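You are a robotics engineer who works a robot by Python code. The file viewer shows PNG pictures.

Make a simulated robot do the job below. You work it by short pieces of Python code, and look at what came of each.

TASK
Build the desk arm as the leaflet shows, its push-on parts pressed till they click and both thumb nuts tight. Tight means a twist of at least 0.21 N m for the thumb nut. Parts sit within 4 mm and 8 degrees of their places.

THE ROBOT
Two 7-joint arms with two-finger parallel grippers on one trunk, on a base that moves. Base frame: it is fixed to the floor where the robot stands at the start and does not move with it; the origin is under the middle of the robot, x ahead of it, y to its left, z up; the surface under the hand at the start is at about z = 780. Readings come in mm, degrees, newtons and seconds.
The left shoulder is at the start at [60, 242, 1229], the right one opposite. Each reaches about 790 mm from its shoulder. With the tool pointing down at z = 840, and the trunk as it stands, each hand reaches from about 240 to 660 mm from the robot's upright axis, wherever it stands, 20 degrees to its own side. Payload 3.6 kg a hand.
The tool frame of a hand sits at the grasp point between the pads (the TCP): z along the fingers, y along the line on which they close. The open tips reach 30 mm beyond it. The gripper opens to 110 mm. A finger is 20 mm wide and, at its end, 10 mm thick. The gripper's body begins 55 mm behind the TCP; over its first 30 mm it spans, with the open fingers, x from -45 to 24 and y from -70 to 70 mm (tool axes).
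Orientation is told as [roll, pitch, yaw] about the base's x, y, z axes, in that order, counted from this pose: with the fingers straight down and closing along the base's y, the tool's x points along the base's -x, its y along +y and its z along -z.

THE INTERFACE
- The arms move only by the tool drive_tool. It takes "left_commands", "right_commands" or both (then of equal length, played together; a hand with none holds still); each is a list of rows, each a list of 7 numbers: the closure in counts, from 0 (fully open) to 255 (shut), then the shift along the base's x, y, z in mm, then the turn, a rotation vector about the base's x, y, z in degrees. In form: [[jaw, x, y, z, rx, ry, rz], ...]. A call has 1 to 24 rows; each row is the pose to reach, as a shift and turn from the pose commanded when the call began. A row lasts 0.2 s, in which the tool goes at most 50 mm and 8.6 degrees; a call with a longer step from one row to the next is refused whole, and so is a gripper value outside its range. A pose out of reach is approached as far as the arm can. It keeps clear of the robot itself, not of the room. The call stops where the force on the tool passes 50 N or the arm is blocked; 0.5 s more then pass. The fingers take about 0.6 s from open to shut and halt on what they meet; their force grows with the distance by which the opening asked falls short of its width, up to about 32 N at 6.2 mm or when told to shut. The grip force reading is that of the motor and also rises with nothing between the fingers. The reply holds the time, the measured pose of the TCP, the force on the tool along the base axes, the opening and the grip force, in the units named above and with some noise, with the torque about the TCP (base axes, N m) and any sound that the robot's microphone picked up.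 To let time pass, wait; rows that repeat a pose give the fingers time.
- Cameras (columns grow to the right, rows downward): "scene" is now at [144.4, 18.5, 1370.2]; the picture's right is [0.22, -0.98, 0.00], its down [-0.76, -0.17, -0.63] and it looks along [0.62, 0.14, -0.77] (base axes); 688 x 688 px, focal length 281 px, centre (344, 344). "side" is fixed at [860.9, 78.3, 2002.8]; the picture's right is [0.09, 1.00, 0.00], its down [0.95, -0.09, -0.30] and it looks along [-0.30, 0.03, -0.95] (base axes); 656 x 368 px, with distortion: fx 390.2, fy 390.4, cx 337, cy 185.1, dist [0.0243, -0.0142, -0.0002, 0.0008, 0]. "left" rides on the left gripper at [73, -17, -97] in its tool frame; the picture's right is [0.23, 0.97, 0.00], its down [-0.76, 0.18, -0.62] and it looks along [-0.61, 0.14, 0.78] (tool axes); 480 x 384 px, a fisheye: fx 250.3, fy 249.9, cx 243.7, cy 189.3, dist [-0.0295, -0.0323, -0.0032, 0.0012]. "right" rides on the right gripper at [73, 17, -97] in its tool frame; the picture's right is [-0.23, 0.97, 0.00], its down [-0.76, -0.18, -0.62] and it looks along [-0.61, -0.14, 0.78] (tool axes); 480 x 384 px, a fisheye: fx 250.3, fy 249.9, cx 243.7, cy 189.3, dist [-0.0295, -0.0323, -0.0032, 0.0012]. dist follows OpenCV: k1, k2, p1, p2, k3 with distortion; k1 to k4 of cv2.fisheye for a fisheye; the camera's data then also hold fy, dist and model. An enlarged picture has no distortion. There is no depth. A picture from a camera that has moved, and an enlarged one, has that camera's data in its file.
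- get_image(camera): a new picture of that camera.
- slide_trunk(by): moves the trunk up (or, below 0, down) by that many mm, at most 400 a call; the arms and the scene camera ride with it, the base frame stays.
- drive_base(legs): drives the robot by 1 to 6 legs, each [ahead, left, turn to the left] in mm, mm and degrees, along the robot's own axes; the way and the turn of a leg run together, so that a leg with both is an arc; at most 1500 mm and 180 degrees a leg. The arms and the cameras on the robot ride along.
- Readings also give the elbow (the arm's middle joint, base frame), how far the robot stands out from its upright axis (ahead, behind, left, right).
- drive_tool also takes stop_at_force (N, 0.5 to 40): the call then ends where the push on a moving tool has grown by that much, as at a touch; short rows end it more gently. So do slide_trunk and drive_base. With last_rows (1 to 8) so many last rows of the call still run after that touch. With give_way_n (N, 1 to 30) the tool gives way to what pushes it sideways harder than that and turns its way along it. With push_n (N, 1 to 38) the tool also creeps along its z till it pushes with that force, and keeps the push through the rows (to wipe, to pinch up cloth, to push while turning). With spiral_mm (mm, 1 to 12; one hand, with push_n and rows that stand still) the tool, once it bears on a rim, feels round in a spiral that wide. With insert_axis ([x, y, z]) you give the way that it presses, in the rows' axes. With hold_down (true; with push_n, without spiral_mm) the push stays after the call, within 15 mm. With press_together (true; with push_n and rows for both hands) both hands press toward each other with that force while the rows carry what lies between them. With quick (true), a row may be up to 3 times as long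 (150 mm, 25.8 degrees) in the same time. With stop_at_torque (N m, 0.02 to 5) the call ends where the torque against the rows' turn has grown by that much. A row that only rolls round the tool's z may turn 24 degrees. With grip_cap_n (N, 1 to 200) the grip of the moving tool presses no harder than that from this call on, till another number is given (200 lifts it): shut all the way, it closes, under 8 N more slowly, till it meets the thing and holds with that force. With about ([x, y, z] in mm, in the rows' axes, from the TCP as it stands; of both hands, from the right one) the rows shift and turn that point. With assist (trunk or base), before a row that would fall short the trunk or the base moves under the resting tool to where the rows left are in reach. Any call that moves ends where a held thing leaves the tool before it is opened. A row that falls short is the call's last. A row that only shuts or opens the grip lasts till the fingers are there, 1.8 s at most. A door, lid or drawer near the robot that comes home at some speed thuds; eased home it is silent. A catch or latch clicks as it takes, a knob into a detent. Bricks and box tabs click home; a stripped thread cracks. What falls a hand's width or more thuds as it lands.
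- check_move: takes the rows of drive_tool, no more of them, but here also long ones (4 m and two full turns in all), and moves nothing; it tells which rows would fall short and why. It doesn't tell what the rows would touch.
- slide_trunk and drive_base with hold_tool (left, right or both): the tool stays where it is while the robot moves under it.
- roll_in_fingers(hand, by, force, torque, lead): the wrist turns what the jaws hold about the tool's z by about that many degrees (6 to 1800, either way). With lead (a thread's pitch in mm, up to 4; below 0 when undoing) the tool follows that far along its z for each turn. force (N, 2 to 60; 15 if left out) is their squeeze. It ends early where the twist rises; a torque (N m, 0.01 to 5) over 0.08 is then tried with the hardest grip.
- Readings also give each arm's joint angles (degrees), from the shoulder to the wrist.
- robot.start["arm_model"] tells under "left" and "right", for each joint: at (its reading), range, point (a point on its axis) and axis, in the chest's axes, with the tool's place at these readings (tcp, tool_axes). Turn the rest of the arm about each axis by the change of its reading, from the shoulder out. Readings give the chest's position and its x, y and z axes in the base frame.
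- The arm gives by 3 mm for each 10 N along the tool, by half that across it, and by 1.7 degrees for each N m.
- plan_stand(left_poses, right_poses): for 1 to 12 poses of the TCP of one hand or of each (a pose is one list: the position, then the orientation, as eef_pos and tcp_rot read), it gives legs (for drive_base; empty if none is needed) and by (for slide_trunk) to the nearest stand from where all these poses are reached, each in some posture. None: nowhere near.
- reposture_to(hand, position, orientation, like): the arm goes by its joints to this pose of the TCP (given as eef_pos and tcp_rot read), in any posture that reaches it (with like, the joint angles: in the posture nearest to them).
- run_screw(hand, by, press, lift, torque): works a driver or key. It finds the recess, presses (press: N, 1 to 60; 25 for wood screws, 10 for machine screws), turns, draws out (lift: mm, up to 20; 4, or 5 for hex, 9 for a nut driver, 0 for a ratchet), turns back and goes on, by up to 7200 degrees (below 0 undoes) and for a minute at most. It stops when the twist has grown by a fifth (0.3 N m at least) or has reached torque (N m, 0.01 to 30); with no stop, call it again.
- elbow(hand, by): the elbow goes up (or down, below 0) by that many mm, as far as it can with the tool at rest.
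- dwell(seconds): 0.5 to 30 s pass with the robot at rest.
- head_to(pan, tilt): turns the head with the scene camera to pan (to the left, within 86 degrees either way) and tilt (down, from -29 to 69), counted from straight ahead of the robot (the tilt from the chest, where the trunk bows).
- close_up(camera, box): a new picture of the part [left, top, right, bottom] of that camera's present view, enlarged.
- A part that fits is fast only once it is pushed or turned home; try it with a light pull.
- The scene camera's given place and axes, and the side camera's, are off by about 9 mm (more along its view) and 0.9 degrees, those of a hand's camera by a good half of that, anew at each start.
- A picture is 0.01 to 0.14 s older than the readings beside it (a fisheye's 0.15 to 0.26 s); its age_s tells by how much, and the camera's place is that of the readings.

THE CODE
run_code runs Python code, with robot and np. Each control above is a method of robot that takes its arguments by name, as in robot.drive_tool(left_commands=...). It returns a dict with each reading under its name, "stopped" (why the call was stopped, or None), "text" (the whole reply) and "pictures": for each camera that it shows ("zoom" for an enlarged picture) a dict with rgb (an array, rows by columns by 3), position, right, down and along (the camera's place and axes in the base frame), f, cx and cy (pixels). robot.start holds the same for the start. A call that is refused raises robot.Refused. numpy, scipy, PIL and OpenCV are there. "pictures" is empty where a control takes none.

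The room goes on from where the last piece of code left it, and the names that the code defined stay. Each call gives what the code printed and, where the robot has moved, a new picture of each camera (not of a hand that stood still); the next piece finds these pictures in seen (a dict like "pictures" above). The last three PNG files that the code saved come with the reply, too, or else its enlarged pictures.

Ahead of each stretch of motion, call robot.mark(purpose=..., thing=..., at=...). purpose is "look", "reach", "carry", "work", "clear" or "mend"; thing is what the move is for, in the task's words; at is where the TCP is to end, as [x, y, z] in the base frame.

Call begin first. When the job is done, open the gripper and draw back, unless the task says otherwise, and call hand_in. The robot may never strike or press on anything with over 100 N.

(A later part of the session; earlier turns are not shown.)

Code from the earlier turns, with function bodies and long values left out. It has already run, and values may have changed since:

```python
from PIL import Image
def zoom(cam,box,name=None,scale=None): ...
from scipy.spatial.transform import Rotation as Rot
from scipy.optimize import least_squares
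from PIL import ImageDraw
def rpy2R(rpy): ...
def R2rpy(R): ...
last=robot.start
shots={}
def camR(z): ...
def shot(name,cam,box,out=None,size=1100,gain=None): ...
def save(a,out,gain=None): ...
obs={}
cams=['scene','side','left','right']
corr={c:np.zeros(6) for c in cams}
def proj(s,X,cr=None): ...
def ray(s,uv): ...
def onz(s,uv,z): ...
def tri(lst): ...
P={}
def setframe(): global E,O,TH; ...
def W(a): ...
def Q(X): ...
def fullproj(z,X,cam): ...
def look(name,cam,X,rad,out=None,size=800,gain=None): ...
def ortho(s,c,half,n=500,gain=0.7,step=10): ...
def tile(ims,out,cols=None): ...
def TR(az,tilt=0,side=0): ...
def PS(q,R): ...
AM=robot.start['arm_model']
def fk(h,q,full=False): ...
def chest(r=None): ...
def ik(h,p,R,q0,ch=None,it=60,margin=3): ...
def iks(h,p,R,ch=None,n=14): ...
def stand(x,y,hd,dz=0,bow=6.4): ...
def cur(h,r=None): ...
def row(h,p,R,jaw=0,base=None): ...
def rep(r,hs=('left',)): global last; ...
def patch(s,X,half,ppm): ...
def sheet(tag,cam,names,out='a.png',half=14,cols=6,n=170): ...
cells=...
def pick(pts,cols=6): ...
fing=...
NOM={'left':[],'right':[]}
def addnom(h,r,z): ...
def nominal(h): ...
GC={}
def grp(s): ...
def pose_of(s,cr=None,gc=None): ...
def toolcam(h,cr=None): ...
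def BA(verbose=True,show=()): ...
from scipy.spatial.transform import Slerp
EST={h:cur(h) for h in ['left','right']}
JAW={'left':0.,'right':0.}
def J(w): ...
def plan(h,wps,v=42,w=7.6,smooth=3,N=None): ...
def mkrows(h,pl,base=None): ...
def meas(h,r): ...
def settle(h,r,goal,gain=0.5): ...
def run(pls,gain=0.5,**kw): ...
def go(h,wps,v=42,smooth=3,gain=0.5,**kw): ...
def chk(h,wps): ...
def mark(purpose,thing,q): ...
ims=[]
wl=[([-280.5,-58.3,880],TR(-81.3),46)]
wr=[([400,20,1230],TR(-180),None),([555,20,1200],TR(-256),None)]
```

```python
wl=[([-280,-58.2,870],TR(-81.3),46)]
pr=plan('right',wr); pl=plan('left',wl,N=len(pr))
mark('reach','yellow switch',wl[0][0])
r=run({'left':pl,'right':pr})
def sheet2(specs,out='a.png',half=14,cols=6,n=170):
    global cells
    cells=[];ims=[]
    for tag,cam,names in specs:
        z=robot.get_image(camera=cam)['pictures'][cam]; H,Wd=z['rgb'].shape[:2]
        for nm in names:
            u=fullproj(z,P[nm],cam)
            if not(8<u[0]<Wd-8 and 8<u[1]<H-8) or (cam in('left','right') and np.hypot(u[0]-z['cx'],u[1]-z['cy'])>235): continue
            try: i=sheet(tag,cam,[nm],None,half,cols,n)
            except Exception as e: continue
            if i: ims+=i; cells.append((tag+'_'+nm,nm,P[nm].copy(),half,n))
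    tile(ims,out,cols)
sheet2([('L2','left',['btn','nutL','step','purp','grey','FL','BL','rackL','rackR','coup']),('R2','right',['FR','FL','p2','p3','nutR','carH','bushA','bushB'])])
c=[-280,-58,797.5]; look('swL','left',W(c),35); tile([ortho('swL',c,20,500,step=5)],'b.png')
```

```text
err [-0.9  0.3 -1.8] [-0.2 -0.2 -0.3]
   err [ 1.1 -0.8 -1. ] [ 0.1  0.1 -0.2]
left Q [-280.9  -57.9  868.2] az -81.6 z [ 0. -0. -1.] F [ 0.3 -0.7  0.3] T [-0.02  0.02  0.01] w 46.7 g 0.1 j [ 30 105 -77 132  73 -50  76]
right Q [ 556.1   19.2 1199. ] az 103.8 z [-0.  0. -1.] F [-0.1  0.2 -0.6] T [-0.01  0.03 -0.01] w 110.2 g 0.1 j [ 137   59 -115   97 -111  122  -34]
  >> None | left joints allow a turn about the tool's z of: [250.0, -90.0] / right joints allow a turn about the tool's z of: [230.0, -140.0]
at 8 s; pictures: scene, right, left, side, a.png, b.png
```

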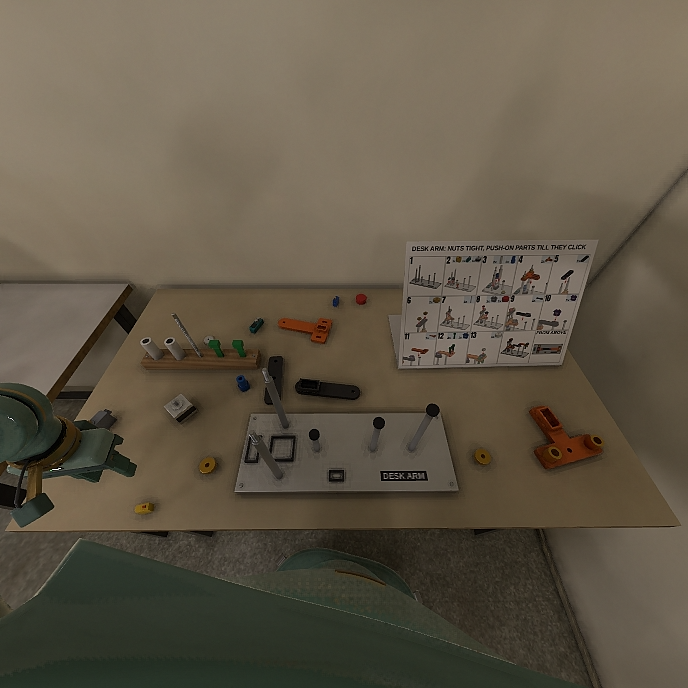

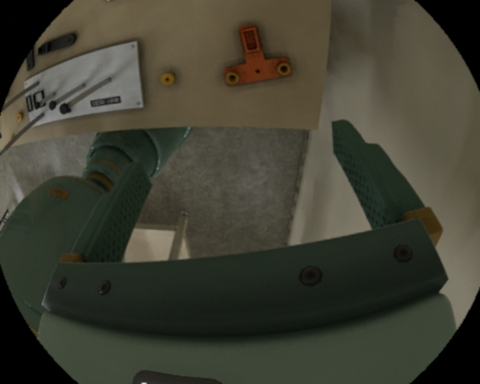

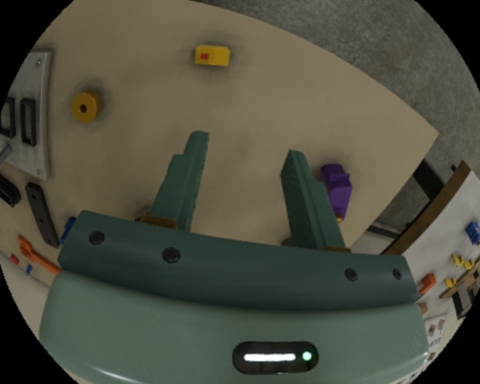

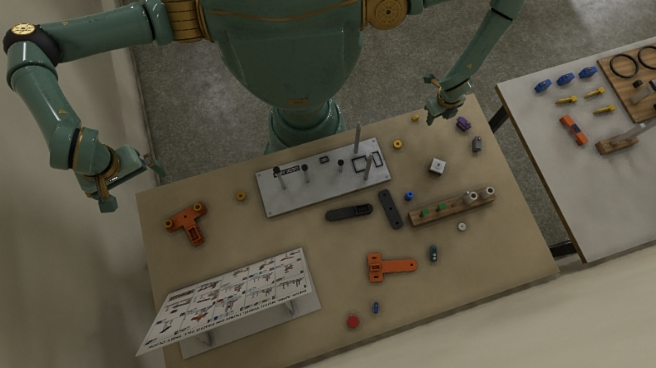

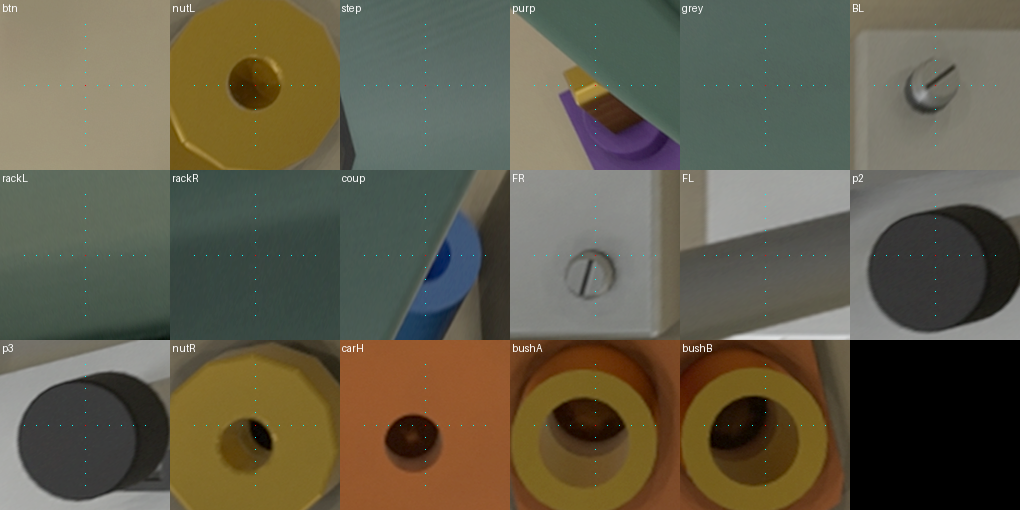

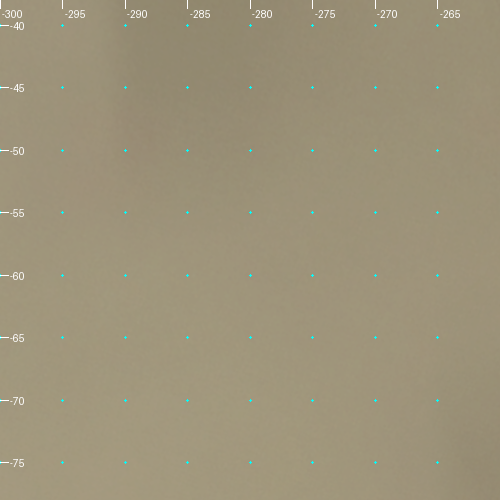

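```python
print(r['text'])
pick([(254,83),(940,77),(586,278),(928,272),(77,440),(245,447),(413,443),(583,443),(754,441)])
BA()
z=seen['scene']; sd=dict(cam='scene',p=np.array(z['position']),R=camR(z),f=z['f'],cx=344,cy=344)
c=Q(onz(sd,(143,506),797.5)); print(c)
ims=[]
for cam in ['scene','side','left']:
    look('sw'+cam,cam,W(c),40); ims.append(ortho('sw'+cam,c,22,400,step=5))
tile(ims,'a.png')
```

```text
time_s: 7.4
left_eef_pos: [309.0, 463.3, 868.2]
left_tcp_rot: [-0.2, 0.2, 20.9]
left_contact_force: [-0.6, -0.4, 0.3]
left_ft_torque: [0.02, 0.02, 0.01]
left_width: 46.7
left_grasp_force: 0.1
left_joint angles: [30.1, 104.6, -77.1, 132.0, 73.0, -49.9, 76.5]
left_elbow: [151.7, 574.4, 1278.4]
right_eef_pos: [565.6, -337.2, 1199.0]
right_tcp_rot: [-0.1, 0.1, -153.7]
right_contact_force: [0.2, 0.1, -0.6]
right_ft_torque: [0.03, 0.02, -0.01]
right_width: 110.2
right_grasp_force: 0.1
right_joint angles: [137.1, 59.4, -115.2, 96.9, -110.9, 121.6, -33.6]
right_elbow: [316.0, -476.9, 1336.0]
left joints allow a turn about the tool's z of: [250.0, -90.0]
right joints allow a turn about the tool's z of: [230.0, -140.0]
trunk travel left (down, up): [-344.0, 419.0]
robot x, y, heading: [113.3, 24.9, 0.2]
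stands out: [553.0, 303.0, 616.0, 569.0]
chest position: [150.9, 22.1, 1231.6]
chest axes: [[0.9938, 0.0015, -0.111], [-0.0016, 1.0, -0.0002], [0.111, 0.0004, 0.9938]]
head pan, tilt: [12.5, 50.7]
scene [-2.68 -5.18  4.59 -0.24  0.67  0.14] side [ 1.6   1.59 -6.16 -0.12  0.17  0.24] left [-1.71 -0.59 -1.52 -0.15 -0.16  0.19] right [ 6.32 -1.32 10.52  0.31 -0.24 -0.52] 
rms 0.56 fing 0.37 [ 9.8  55.37 29.96] bad []
O [ 425.58  201.72 1005.56] rod gap 100.4 FL [344.97 254.44 791.73] BR [ 561.99 -105.59  791.72]
[-234.04 -101.61  797.5 ]
at 8 s; pictures: a.png
```

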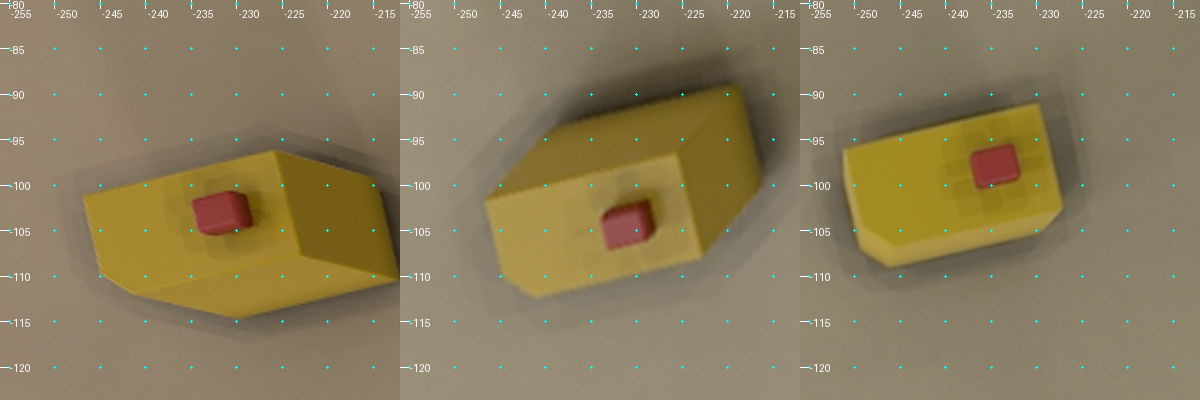

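```python
ims=[]
for cam in ['scene','side','left']:
    s=look('sw'+cam,cam,W(c),40); print(s['raw']['age_s'],s['p']); ims.append(ortho('sw'+cam,c,22,400,step=5))
tile(ims,'a.png')
```

```text
0.031 [ 254.5   39.1 1370.5]
0.018 [ 860.9   78.3 2002.8]
0.226 [246.8 421.7 965.4]
at 8 s; pictures: a.png
```

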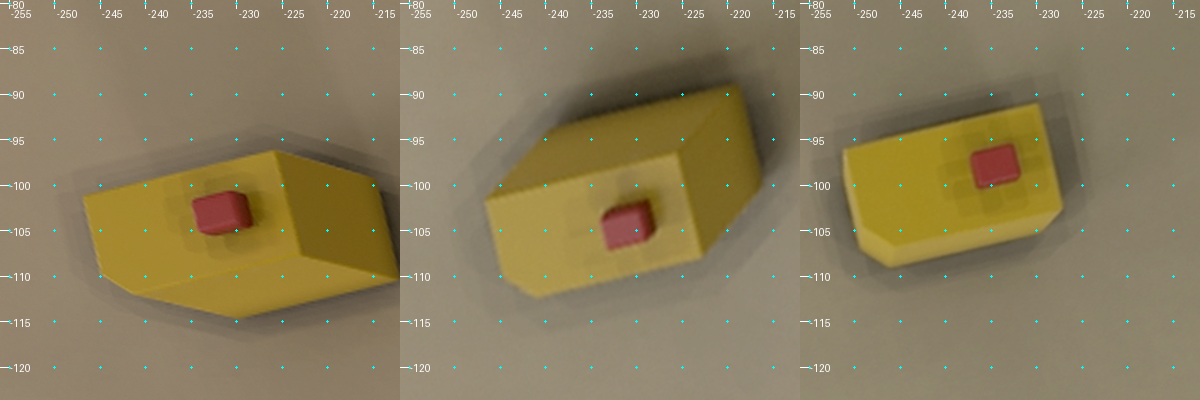

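```python
r=rep(robot.dwell(seconds=1.0))
ims=[]
for cam in ['scene','side','left']:
    s=look('sw'+cam,cam,W(c),50); print(s['raw']['age_s'],s['p']); ims.append(ortho('sw'+cam,c,25,400,step=5))
tile(ims,'a.png')
```

```text
left Q [-280.4  -57.3  868.6] az -81.6 z [ 0. -0. -1.] F [0.4 0.8 0.2] T [-0.   -0.01 -0.01] w 46.7 g 0.0 j [ 30 105 -77 132  73 -50  76]
0.035 [ 254.5   39.1 1370.5]
0.023 [ 860.9   78.3 2002.8]
0.23 [246.9 421.8 965.4]
at 9 s; pictures: scene, side, a.png
```

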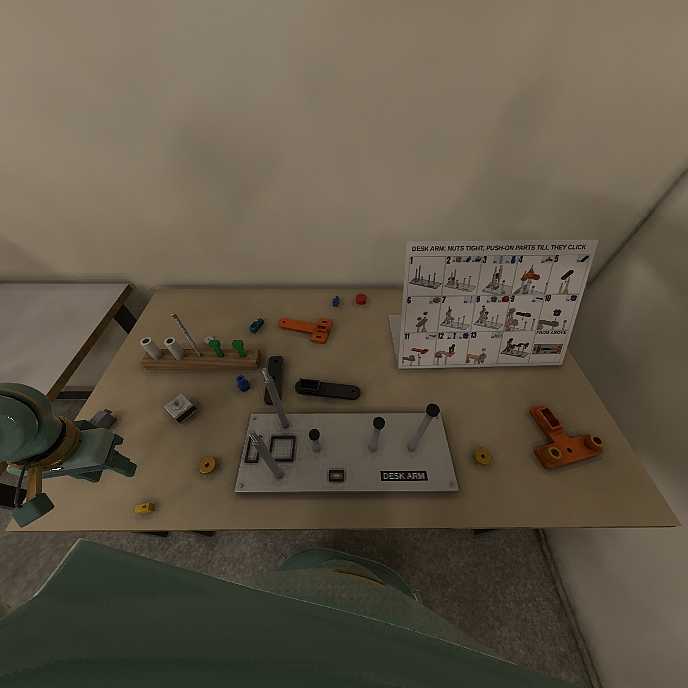

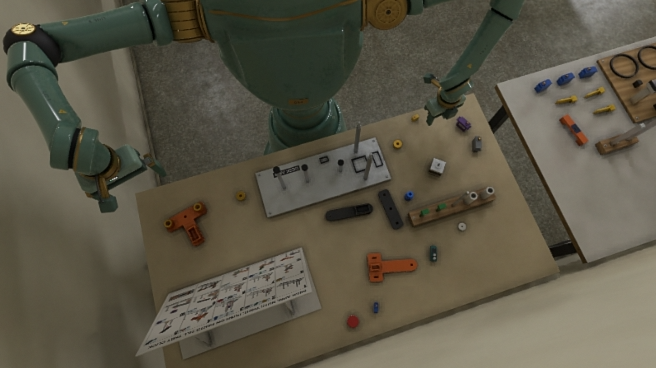

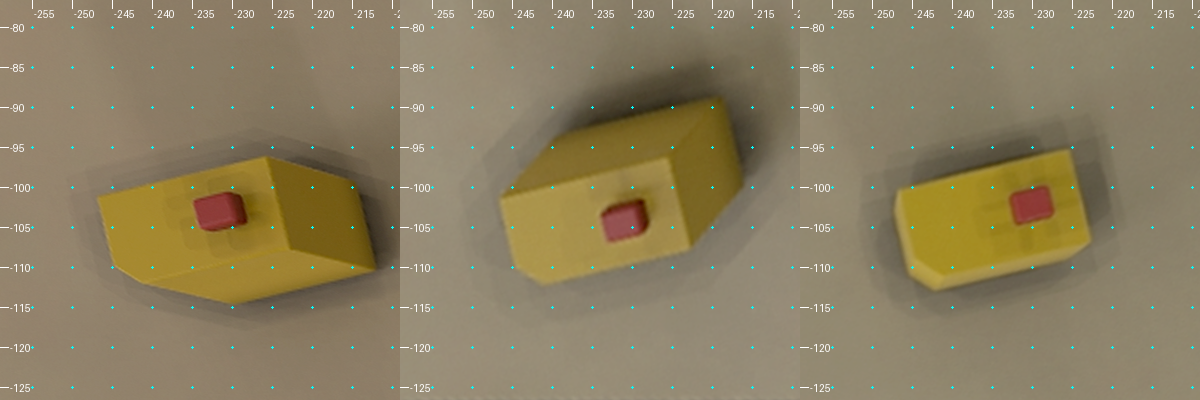

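```python
def grip(h,w=0,**kw):
    r=robot.drive_tool(**{h+'_commands':[[round(J(w)),0,0,0,0,0,0]]},**kw); JAW[h]=J(w); settle(h,r,EST[h],0.3); return rep(r,(h,))
q=[-234.7,-103.4,821]
mark('reach','yellow switch',q)
go('left',[([q[0],q[1],855],TR(-76.7),40,25),(q,None,None,15)])
s=look('swL','left',W([q[0],q[1],798]),35,'a.png',600)
tile([ortho('swL',[q[0],q[1],798.5],22,500,step=5)],'b.png')
```

```text
err [ 0.8 -0.1 -0.3] [0. 0. 0.]
left Q [-233.9 -103.5  820.7] az -76.7 z [ 0.  0. -1.] F [-0.5 -0.6 -0.4] T [ 0.01 -0.01  0.  ] w 40.5 g 0.0 j [ 27  94 -85 135  50 -55 104]
  >> None | left joints allow a turn about the tool's z of: [270.0, -60.0]
at 10 s; pictures: scene, left, side, a.png, b.png
```

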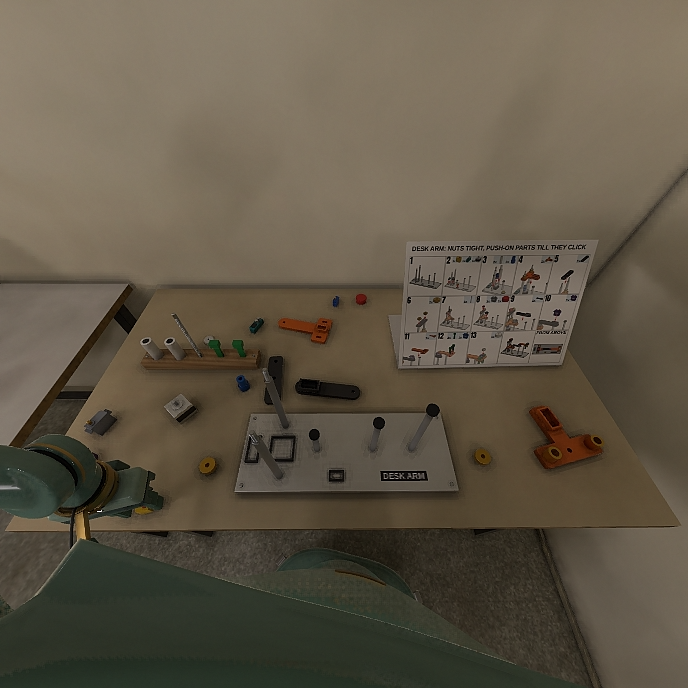

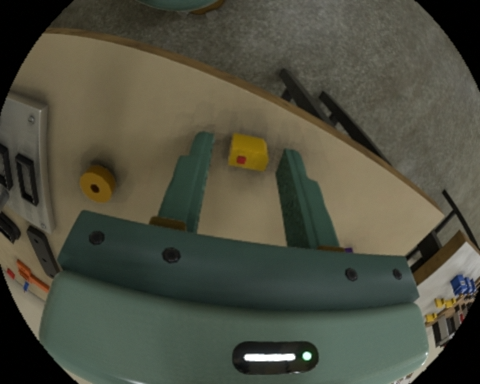

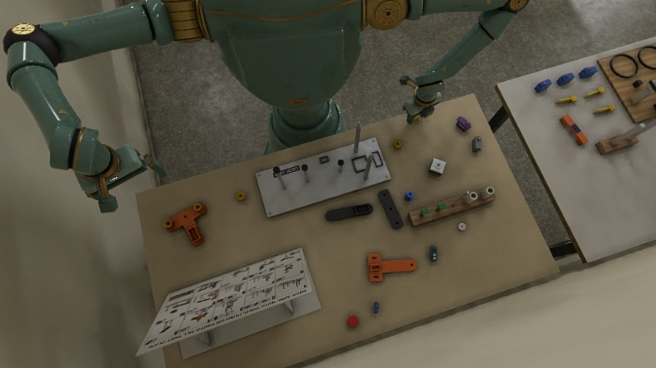

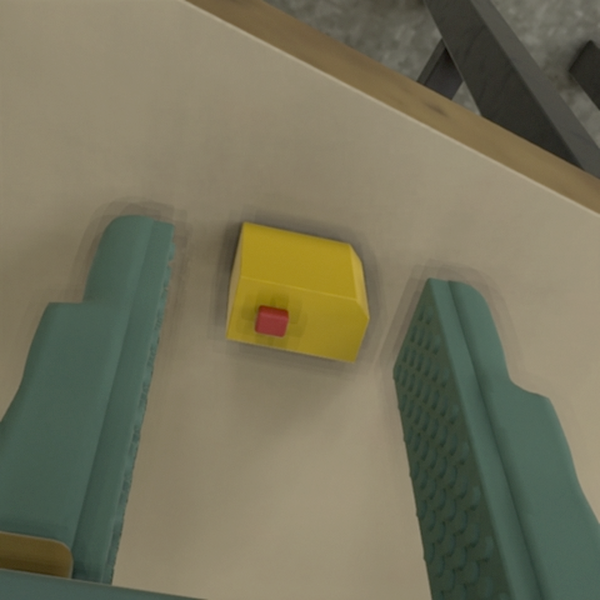

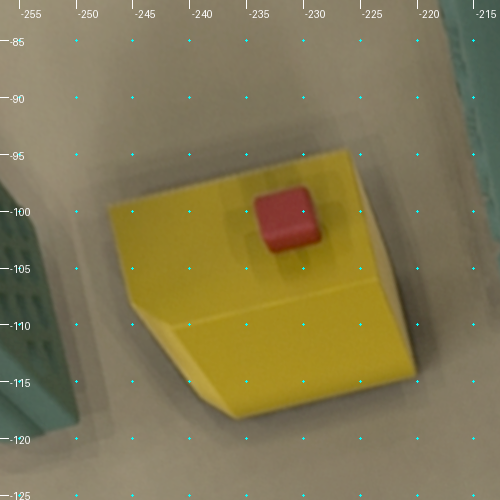

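```python
grip('left')
wl=[([-234,-100,860],None,None,25),([-170,-10,1060],TR(-85),None),([-60,10,1085],TR(-90),None),([60,-30,1085],None,None),([111,-52,1040],None,None),([111,-52,862],None,None,36)]
chk('left',wl+[([111,-52,830],None,None)])
```

```text
err [ 0.4  0.2 -0.5] [0. 0. 0.]
left Q [-233.9 -103.3  820.4] az -76.7 z [ 0.  0. -1.] F [-0.2 -0.2  0.3] T [-0.   -0.02  0.03] w 21.0 g 31.7 j [ 27  94 -85 135  50 -55 104]
  >> None | left joints allow a turn about the tool's z of: [270.0, -60.0]
left 23 rows: left hand would fall short: row 4, 5, 6, 7, 8, 9, 10, 11, 12, 13, 14, 15, 16, 17, 18, 19, 20, 21, 22, 23 (row 4: joint 4 at its end (1 is at the shoulder); short by 26.0 mm and 1.0 degrees; another posture of the arm reaches the last pose; with assist the robot looks for a place from which the rows are in reach)
at 11 s; pictures: scene, left, side
```

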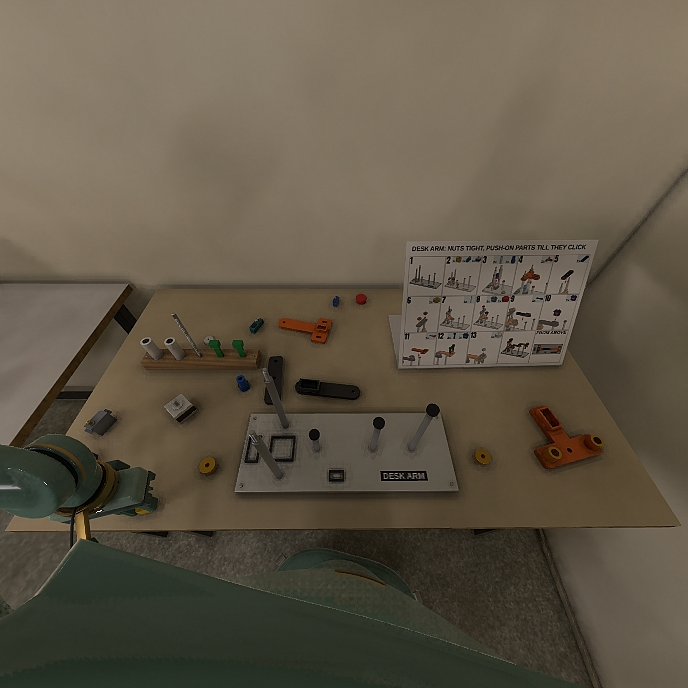

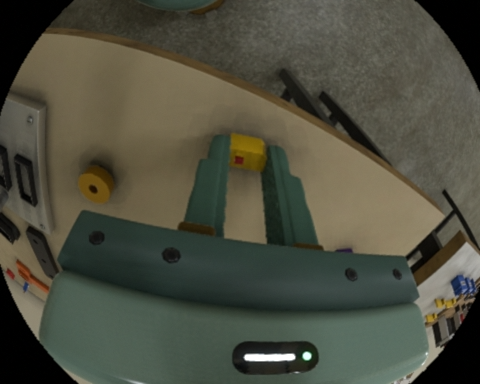

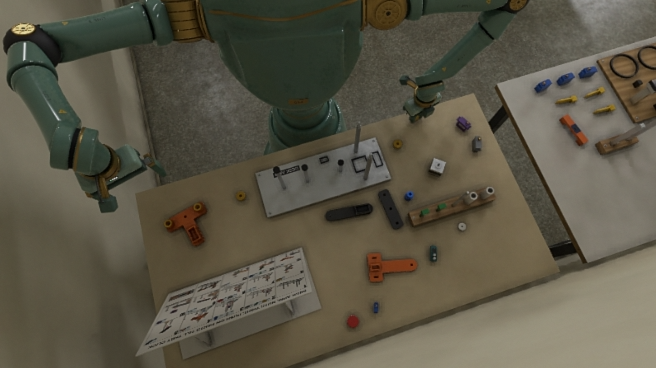

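```python
for j4 in [144,135,120,90,60,30,2]:
    tp,Rr,pts,axs=fk('left',[30,90,0,j4,0,0,0],True); print(j4,np.linalg.norm(pts[5]-pts[1]).round(),end='; ')
cp,cR=chest(); print('shoulder',Q(cp+cR@np.array(AM['left']['point'][1])))
def sim(h,wps,every=3,q=None):
    q=np.array(last[h+'_joint angles']) if q is None else q; pl=plan(h,wps)
    for k,(p,R,j) in enumerate(pl):
        q,e,el=ik(h,p,R,q,margin=1)
        if k%every==0 or k==len(pl)-1: print(k,Q(p).round(),q.round(),'e%.3f'%e,Q(el).round())
    return q
wl=[([-236,-95,850],None,None,25),([-215,20,940],TR(-85),None),([-150,70,1060],TR(-90),None),([-40,70,1075],None,None),([70,10,1075],None,None),([111,-52,1020],None,None),([111,-52,862],None,None,36)]
sim('left',wl)
chk('left',wl+[([111,-52,830],None,None)])
print(robot.start['pictures'].keys())
for q,el in iks('left',W([111,-52,830]),TR(-90),n=16): print(q.round(),Q(el).round())
```

```text
144 242.0; 135 284.0; 120 351.0; 90 466.0; 60 549.0; 30 595.0; 2 601.0; shoulder [-115.5  -236.39 1229.74]
0 [-235. -101.  828.] [ 27.  95. -84. 136.  52. -55. 104.] e0.001 [-421. -166. 1230.]
3 [-226.  -40.  893.] [ 35.  99. -71. 138.  79. -67.  90.] e0.000 [-421. -171. 1252.]
6 [-194.   36.  978.] [ 45.  90. -53. 134. 109. -95.  89.] e0.000 [-415. -143. 1225.]
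9 [-124.   68. 1059.] [  64.   71.  -49.  130.  136. -131.  116.] e0.000 [-372.  -64. 1179.]
12 [ -10.   52. 1075.] [  79.   49.  -63.  129.  142. -138.  142.] e0.000 [-284.   22. 1177.]
15 [  83.  -12. 1054.] [  82.   30.  -73.  132.  136. -133.  161.] e0.000 [-187.   63. 1170.]
18 [111. -52. 967.] [  68.   24.  -80.  131.  118. -133.  164.] e0.000 [-155.   42. 1092.]
21 [111. -52. 874.] [  48.   24.  -78.  124.   95. -131.  149.] e0.000 [-172.  -17. 1013.]
22 [111. -52. 862.] [  46.   24.  -77.  122.   92. -130.  146.] e0.000 [-173.  -25. 1006.]
left 24 rows: left hand would fall short: row 19 (row 19: the arm would meet the robot's body; short by 8.0 mm and 0.0 degrees; another posture of the arm reaches the last pose; with assist the robot looks for a place from which the rows are in reach)
dict_keys(['scene', 'right', 'left', 'side'])
[  90.   13. -129.  118. -136.   69.  -72.] [ -96.   72. 1180.]
[ -1.  -9. -31. 118. 102. 155. 152.] [ -59. -265.  923.]
[ -2.  -9. -31. 118. 102. 154. 151.] [ -57. -267.  923.]
[  88.   15. -126.  118.   82.  -73.  146.] [-105.   71. 1168.]
[  62.   25.  -99.  118. -160.  103. -102.] [-166.   23. 1061.]
[  74.   22. -111.  118.   84.  -91.  143.] [-147.   49. 1105.]
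[ 105.   -2. -144.  118. -125.   45.  -52.] [ -21.   62. 1251.]
[  -7.  -20.  -24.  118.   32. -144.   80.] [ -10. -304.  943.]
[  -7.  -20.  -24.  118.   32. -144.   80.] [ -10. -303.  942.]
[  80.   19. -118.  118.   83.  -83.  144.] [-131.   61. 1132.]
[  64.   24. -101.  118. -159.  101. -101.] [-163.   27. 1067.]
at 11 s; pictures: scene, side
```

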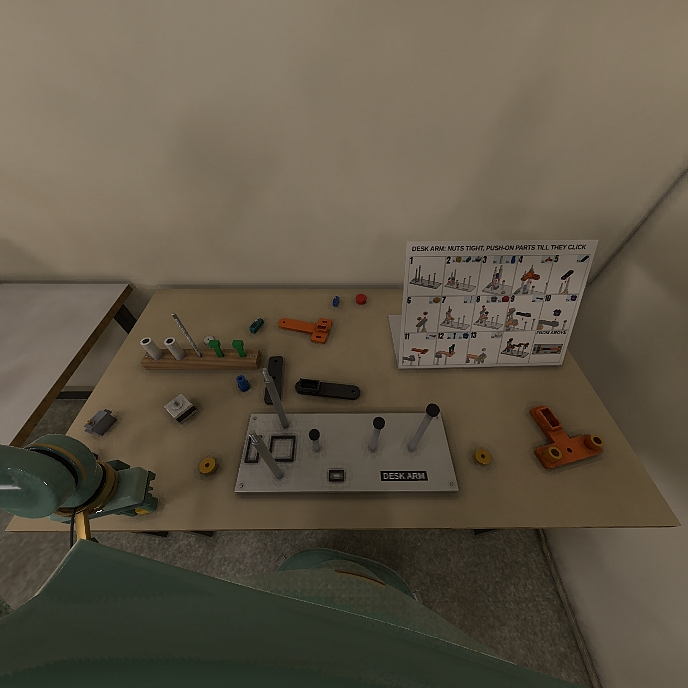

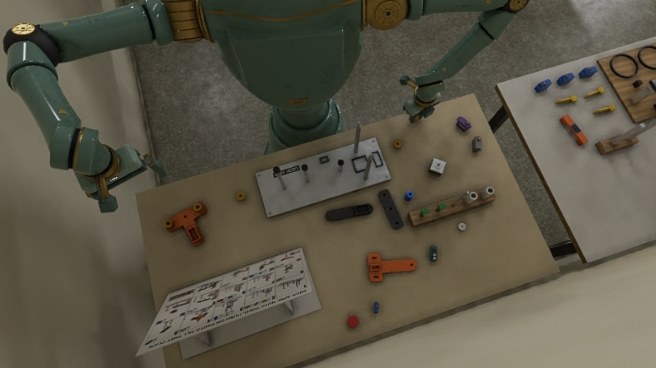

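```python
wl=[([-236,-95,850],None,None,25),([-215,20,940],TR(-85),None),([-150,70,1060],TR(-90),None),([-40,70,1075],None,None),([70,20,1075],None,None),([111,-20,1020],None,None),([111,-42,930],None,None,36)]
mark('carry','yellow switch',[111,-52,830])
r=go('left',wl)
def armclear(h,r=None):
    r=r or last; cp,cR=chest(r); tp,Rr,pts,axs=fk(h,r[h+'_joint angles'],True)
    el,wr=Q(cp+cR@pts[3]),Q(cp+cR@pts[5]); t=np.linspace(0,1,50)[:,None]; L=el+(wr-el)*t
    d=[np.min(np.linalg.norm(L-np.stack([0*t[:,0],0*t[:,0]+y,np.minimum(L[:,2],1006)],1),axis=1)) for y in(-50,50)]
    print('elbow',Q(r[h+'_elbow']).round(),'wrist',wr.round(),'forearm axis to rods',np.round(d))
armclear('left')
```

```text
err [0.1 0.6 0.6] [-0.1  0.1  0.1]
left Q [111.1 -41.4 930.6] az -89.9 z [-0. -0. -1.] F [ 0.3 -0.1  0.3] T [-0.    0.04  0.01] w 21.0 g 31.9 j [  65   25  -84  128  108 -126  155]
  >> None | left joints allow a turn about the tool's z of: [340.0, -20.0]
elbow [-164.   31. 1080.] wrist [ 113.  -42. 1120.] forearm axis to rods [105. 111.]
at 16 s; pictures: scene, left, side
```

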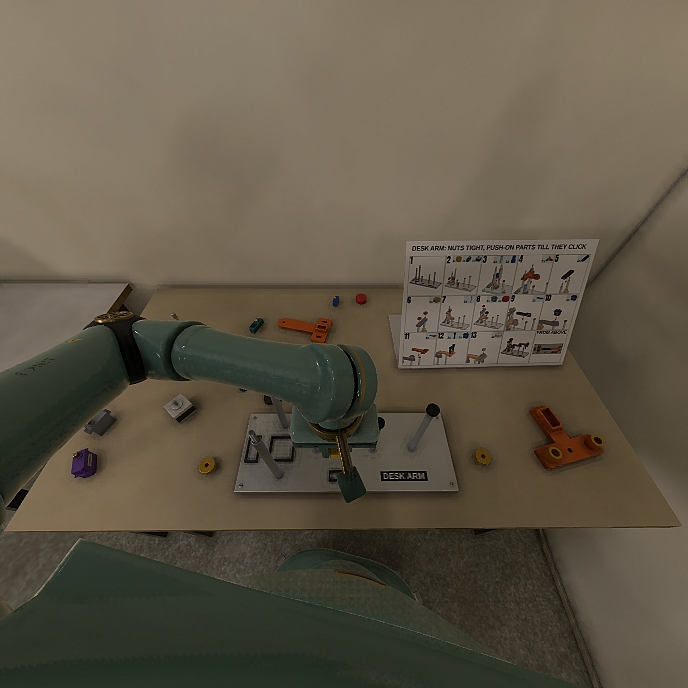

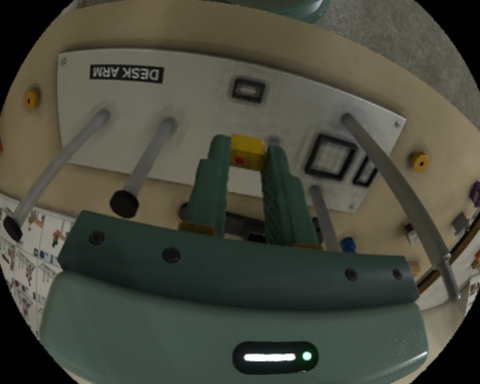

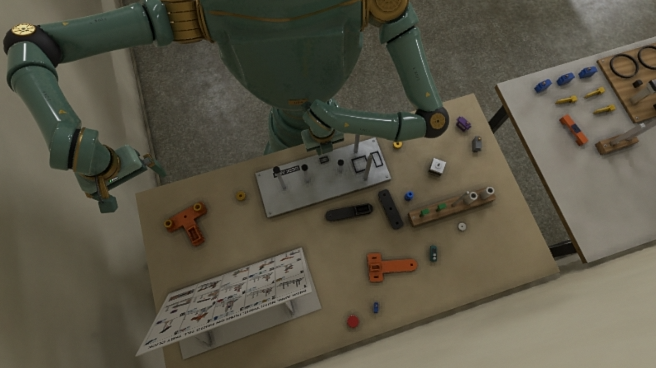

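```python
sheet2([('L3','left',['FL','FR','BL','p2','p3','nutL','nutR','rodN','coup','step'])])
c=[111,-52,798]; look('skL','left',W(c),30); tile([ortho('skL',c,20,500,step=5)],'b.png')
p,R=EST['left']; s=look('held','left',p+R@np.array([0,0,30]),25,'c.png',700)
mark('carry','yellow switch',[111,-52,830])
r=rep(robot.elbow(hand='left',by=170)); settle('left',r,EST['left']); armclear('left')
```

```text
left Q [111.3 -41.8 929.7] az -89.9 z [-0. -0. -1.] F [ 0.4  0.2 -0.2] T [0.01 0.01 0.05] w 21.0 g 31.8 j [ 102   18 -119  128   99  -78  145]
   err [ 0.3 -0.1 -0.6] [-0.2  0.   0.1]
elbow [-122.   76. 1244.] wrist [ 111.  -42. 1119.] forearm axis to rods [155. 166.]
at 17 s; pictures: scene, side, a.png, b.png, c.png
```

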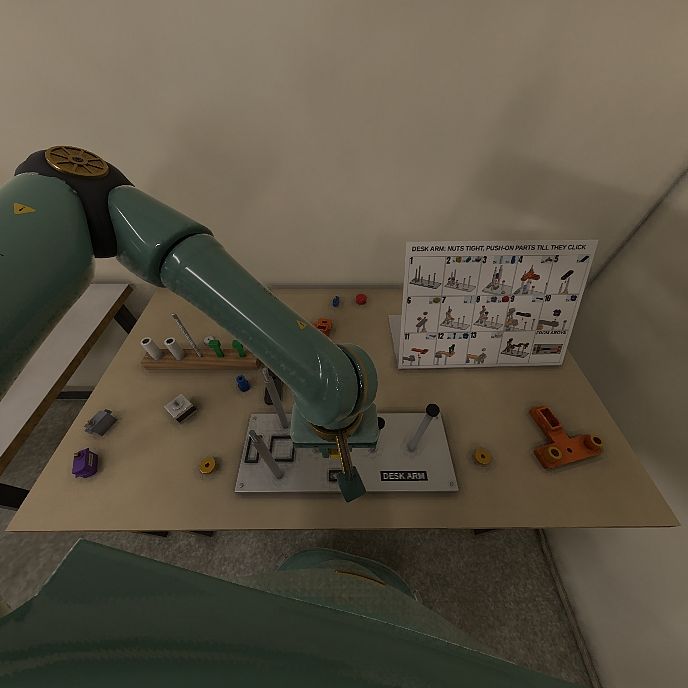

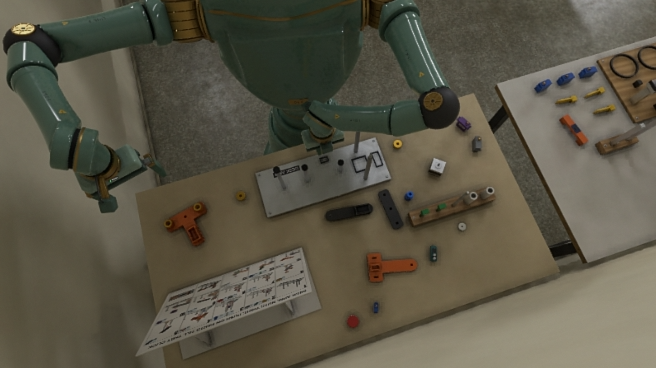

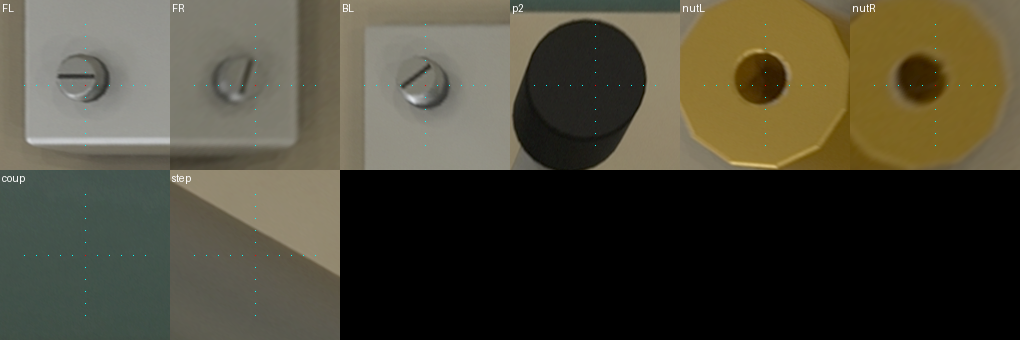

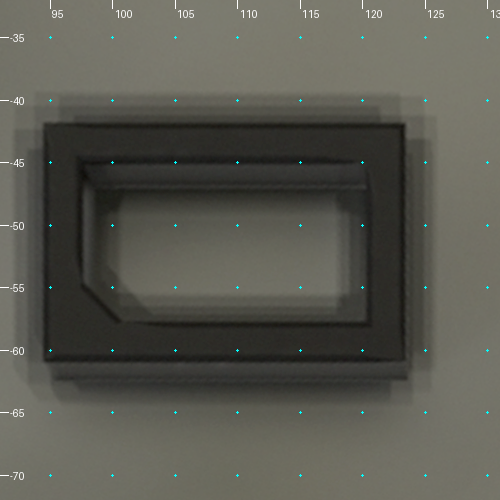

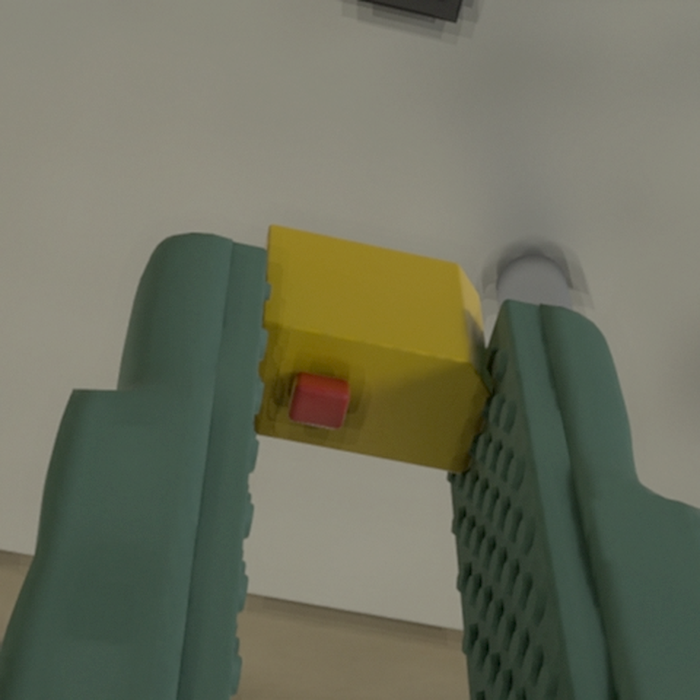

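```python
pick([(76,76),(247,77),(416,77),(586,78),(760,78),(921,79)])
skpts=[proj('skL',W([a,b,798])) for a,b in[(94.5,-41.9),(123.4,-41.9),(123.4,-60.8),(94.5,-60.8)]]
BA()
def fit(s,model,uv,t0,zsig=None,tiltsig=0.7,yaw0=0):
    """model pts in plate axes; returns Q origin and small rotation (deg, plate axes)"""
    model=np.array(model,float);uv=np.array(uv,float)
    def res(x):
        Rm=Rot.from_rotvec(np.radians([x[3],x[4],0])).as_matrix()@Rot.from_euler('z',x[5],degrees=True).as_matrix()
        e=((proj(s,W(model@Rm.T+x[:3]))-uv)/2).ravel()
        return np.concatenate([e,x[3:5]/tiltsig,[(x[2]-t0[2])/(zsig or 1e3)]])
    so=least_squares(res,np.array(list(t0)+[0,0,yaw0],float)); print('  fit',so.x.round(2),'rms px',(2*np.sqrt((so.fun[:-3]**2).mean())).round(1)); return so.x
sk=np.array([Q(onz('skL',u,798)) for u in skpts]); print('socket',sk.mean(0),np.linalg.norm(sk[1]-sk[0]))
for n in ['p1','p2','p3','FL','BR','nutL']: print(n,Q(P[n]))
pc,Rc=pose_of(shots['held']); pt,Rt=toolcam('left'); print('tcp by cam',Q(pc-Rc@Rt.T@pt),'EST',Q(EST['left'][0]))
x=fit('held',[[11,-6,0],[-7.6,-6,0],[11,6,20],[11,-6,20],[-7.6,-6,20]],[(270,226),(458,264),(256,432),(264,327),(470,364)],[111,-42,889],1.0)
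```

```text
scene [-2.77 -5.37  4.26 -0.21  0.65  0.11] side [ 2.05  0.84 -6.35 -0.14  0.16  0.2 ] left [-1.83 -0.58 -2.34 -0.17 -0.13  0.16] right [ 6.32 -1.27  9.96  0.3  -0.22 -0.55] 
rms 0.56 fing 0.42 [ 9.85 55.62 29.97] bad []
O [ 425.43  201.9  1006.2 ] rod gap 100.37 FL [344.92 254.56 792.53] BR [ 562.06 -105.16  792.52]
socket [110.21 -52.33 798.  ] 29.0004086734155
p1 [ 70.05  -0.04 870.86]
p2 [183.1   -0.11 921.18]
p3 [262.17  -0.04 969.52]
FL [-68.85 -67.19 792.53]
BR [329.37  66.87 792.52]
nutL [-142.51  -30.98  793.91]
tcp by cam [110.87 -41.96 929.69] EST [111.36 -41.71 930.  ]
  fit [109.91 -42.02 886.84   0.44  -0.1    1.6 ] rms px 4.3
at 17 s; pictures: none, as the robot has not moved
```

```python
r=go('left',[([110.4,-52,880],TR(-90),None,25),([110.4,-52,846],None,None,14)]); armclear('left')
s=look('held','left',W([110,-52,806]),28,'a.png',800)
tile([ortho('held',[110,-52,799],20,500,step=5)],'b.png')
```

```text
err [-2.  -1.3  0.9] [ 0.3 -0.2  0.2]
left Q [108.4 -53.3 846.9] az -89.8 z [ 0.    0.01 -1.  ] F [0.5 0.9 0.4] T [-0.01  0.    0.  ] w 21.0 g 31.7 j [  90   16 -124  121   84  -75  147]
  >> None | left joints allow a turn about the tool's z of: [320.0, -20.0]
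elbow [-115.   73. 1177.] wrist [ 109.  -55. 1036.] forearm axis to rods [ 89. 104.]
at 19 s; pictures: scene, left, side, a.png, b.png
```

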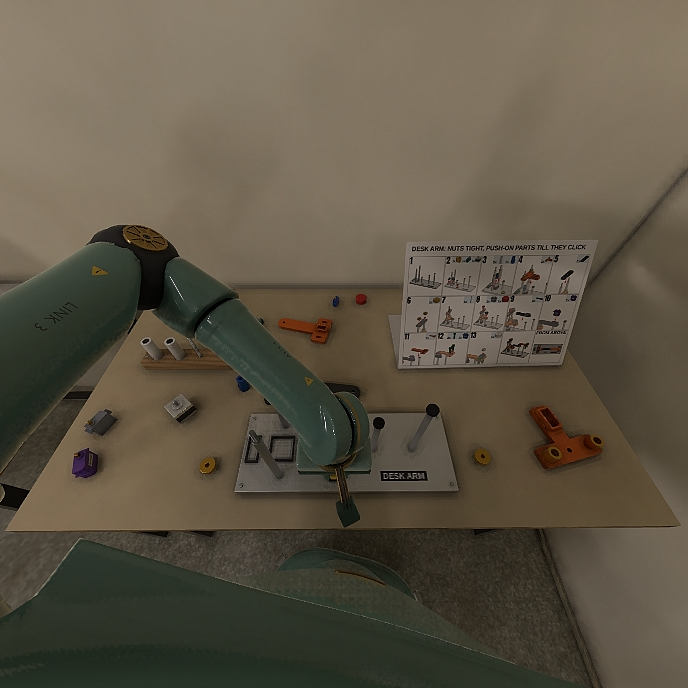

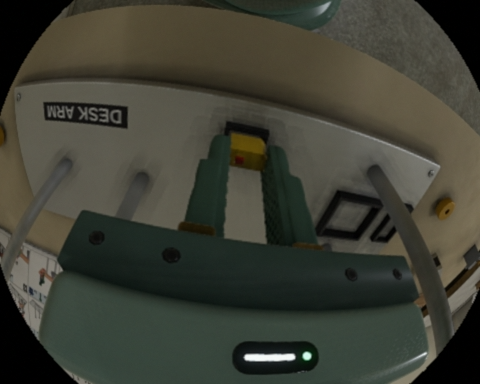

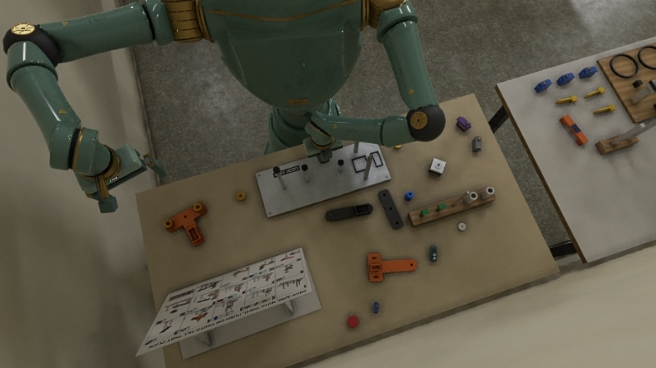

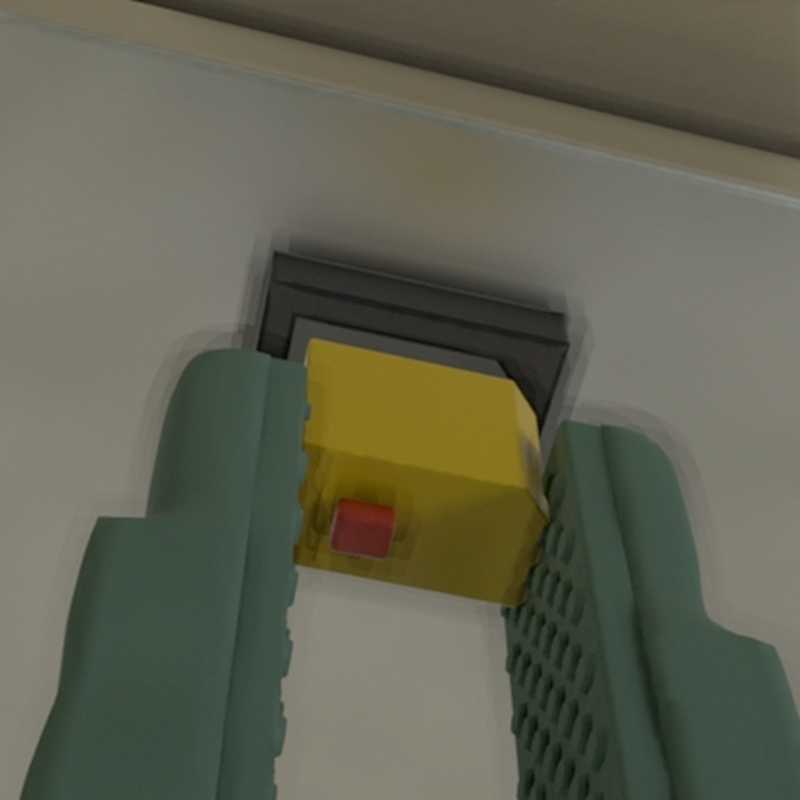

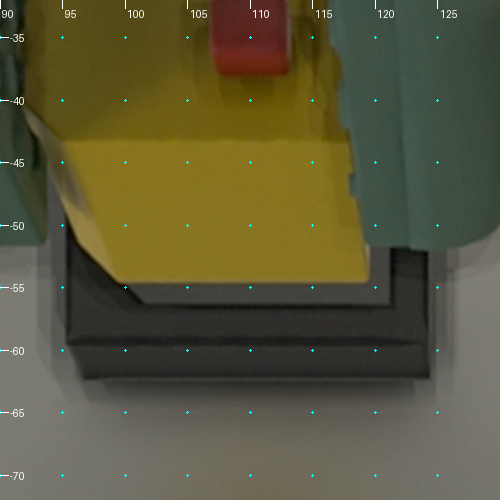

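```python
def tcpcam(s):
    s=shots[s]; pc,Rc=pose_of(s); pt,Rt=toolcam(s['cam']); R=Rc@Rt.T; return pc-R@pt,R
t=Q(tcpcam('held')[0]); print('tcp',t,'cam',Q(pose_of(shots['held'])[0]))
for dz in[40,42,44]:
    print(dz,[(Q(onz('held',u,t[2]-dz+h))-t)[:2].round(1).tolist() for u,h in[((310,338),0),((513,378),0),((295,565),20),((522,606),20),((304,447),20),((528,488),20)]])
for zz in [797,799,801]: print(zz,[Q(onz('held',u,zz))[:2].round(1).tolist() for u in[(270,281),(570,343),(294,317),(497,360)]],[Q(onz('held',u,zz-7))[:2].round(1).tolist() for u in[(274,252),(565,313)]])
sheet2([('L4','left',['FL','FR','nutL'])])
```

```text
tcp [108.77 -51.13 846.71] cam [ 127.31 -125.94  945.08]
40 [[11.2, -7.2], [-7.7, -7.5], [9.4, 3.8], [-10.5, 3.5], [10.8, -7.5], [-7.8, -7.9]]
42 [[11.0, -6.2], [-8.1, -6.5], [9.3, 5.2], [-11.0, 4.9], [10.7, -6.4], [-8.2, -6.8]]
44 [[10.9, -5.2], [-8.5, -5.6], [9.1, 6.5], [-11.5, 6.2], [10.6, -5.2], [-8.7, -5.7]]
797 [[124.2, -58.4], [94.9, -58.7], [121.3, -55.4], [101.3, -55.4]] [[124.2, -58.3], [94.8, -58.6]]
799 [[124.2, -59.4], [95.3, -59.6], [121.4, -56.3], [101.6, -56.4]] [[124.3, -59.2], [95.2, -59.4]]
801 [[124.3, -60.3], [95.7, -60.5], [121.5, -57.3], [102.0, -57.3]] [[124.3, -60.0], [95.6, -60.3]]
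at 19 s; pictures: a.png
```

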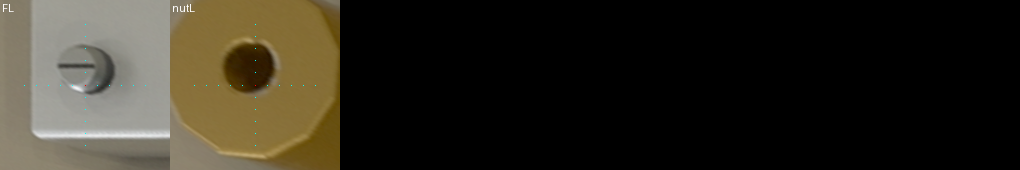

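```python
def rel(h,steps,w=None,rot=None,gain=0.3,**kw):
    """steps: cumulative shifts in plate axes, one per row"""
    j=JAW[h] if w is None else J(w); p0,R0_=EST[h]; pl=[]
    for k,d in enumerate(steps):
        R=R0_ if rot is None else Rot.from_rotvec(np.radians(np.array(rot[k],float)@E)).as_matrix()@R0_
        pl.append((p0+np.array(d,float)@E,R,j))
    return run({h:pl},gain,**kw)
mark('work','yellow switch',[110,-52,832])
r=rel('left',[[0.9,1.8,-1.5],[0.9,1.8,-4]]+[[0.9,1.8,-4-2*k] for k in range(1,9)],stop_at_force=6)
s=look('held','left',W([110,-52,803]),28,'a.png',600)
```

```text
err [ 1.1  1.1 12.8] [ 0. -0. -0.]
left Q [111.4 -49.7 839.2] az -89.9 z [ 0.  0. -1.] F [-1.6 -1.  -1.5] T [-0.05  0.1  -0.01] w 21.0 g 32.0 j [  88   16 -125  119   83  -74  146]
  >> stopped in row 7 (left hand): the force on the tool changed by as much as was asked; the commanded pose now lies on the row's line, as far along as the tool got | left joints allow a turn about the tool's z of: [320.0, -20.0] / stopped in row 7 (left hand): the force on the tool changed by as much as was asked; the commanded pose now lies on the row's line, as far along as the tool got
at 21 s; pictures: scene, left, side, a.png
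```

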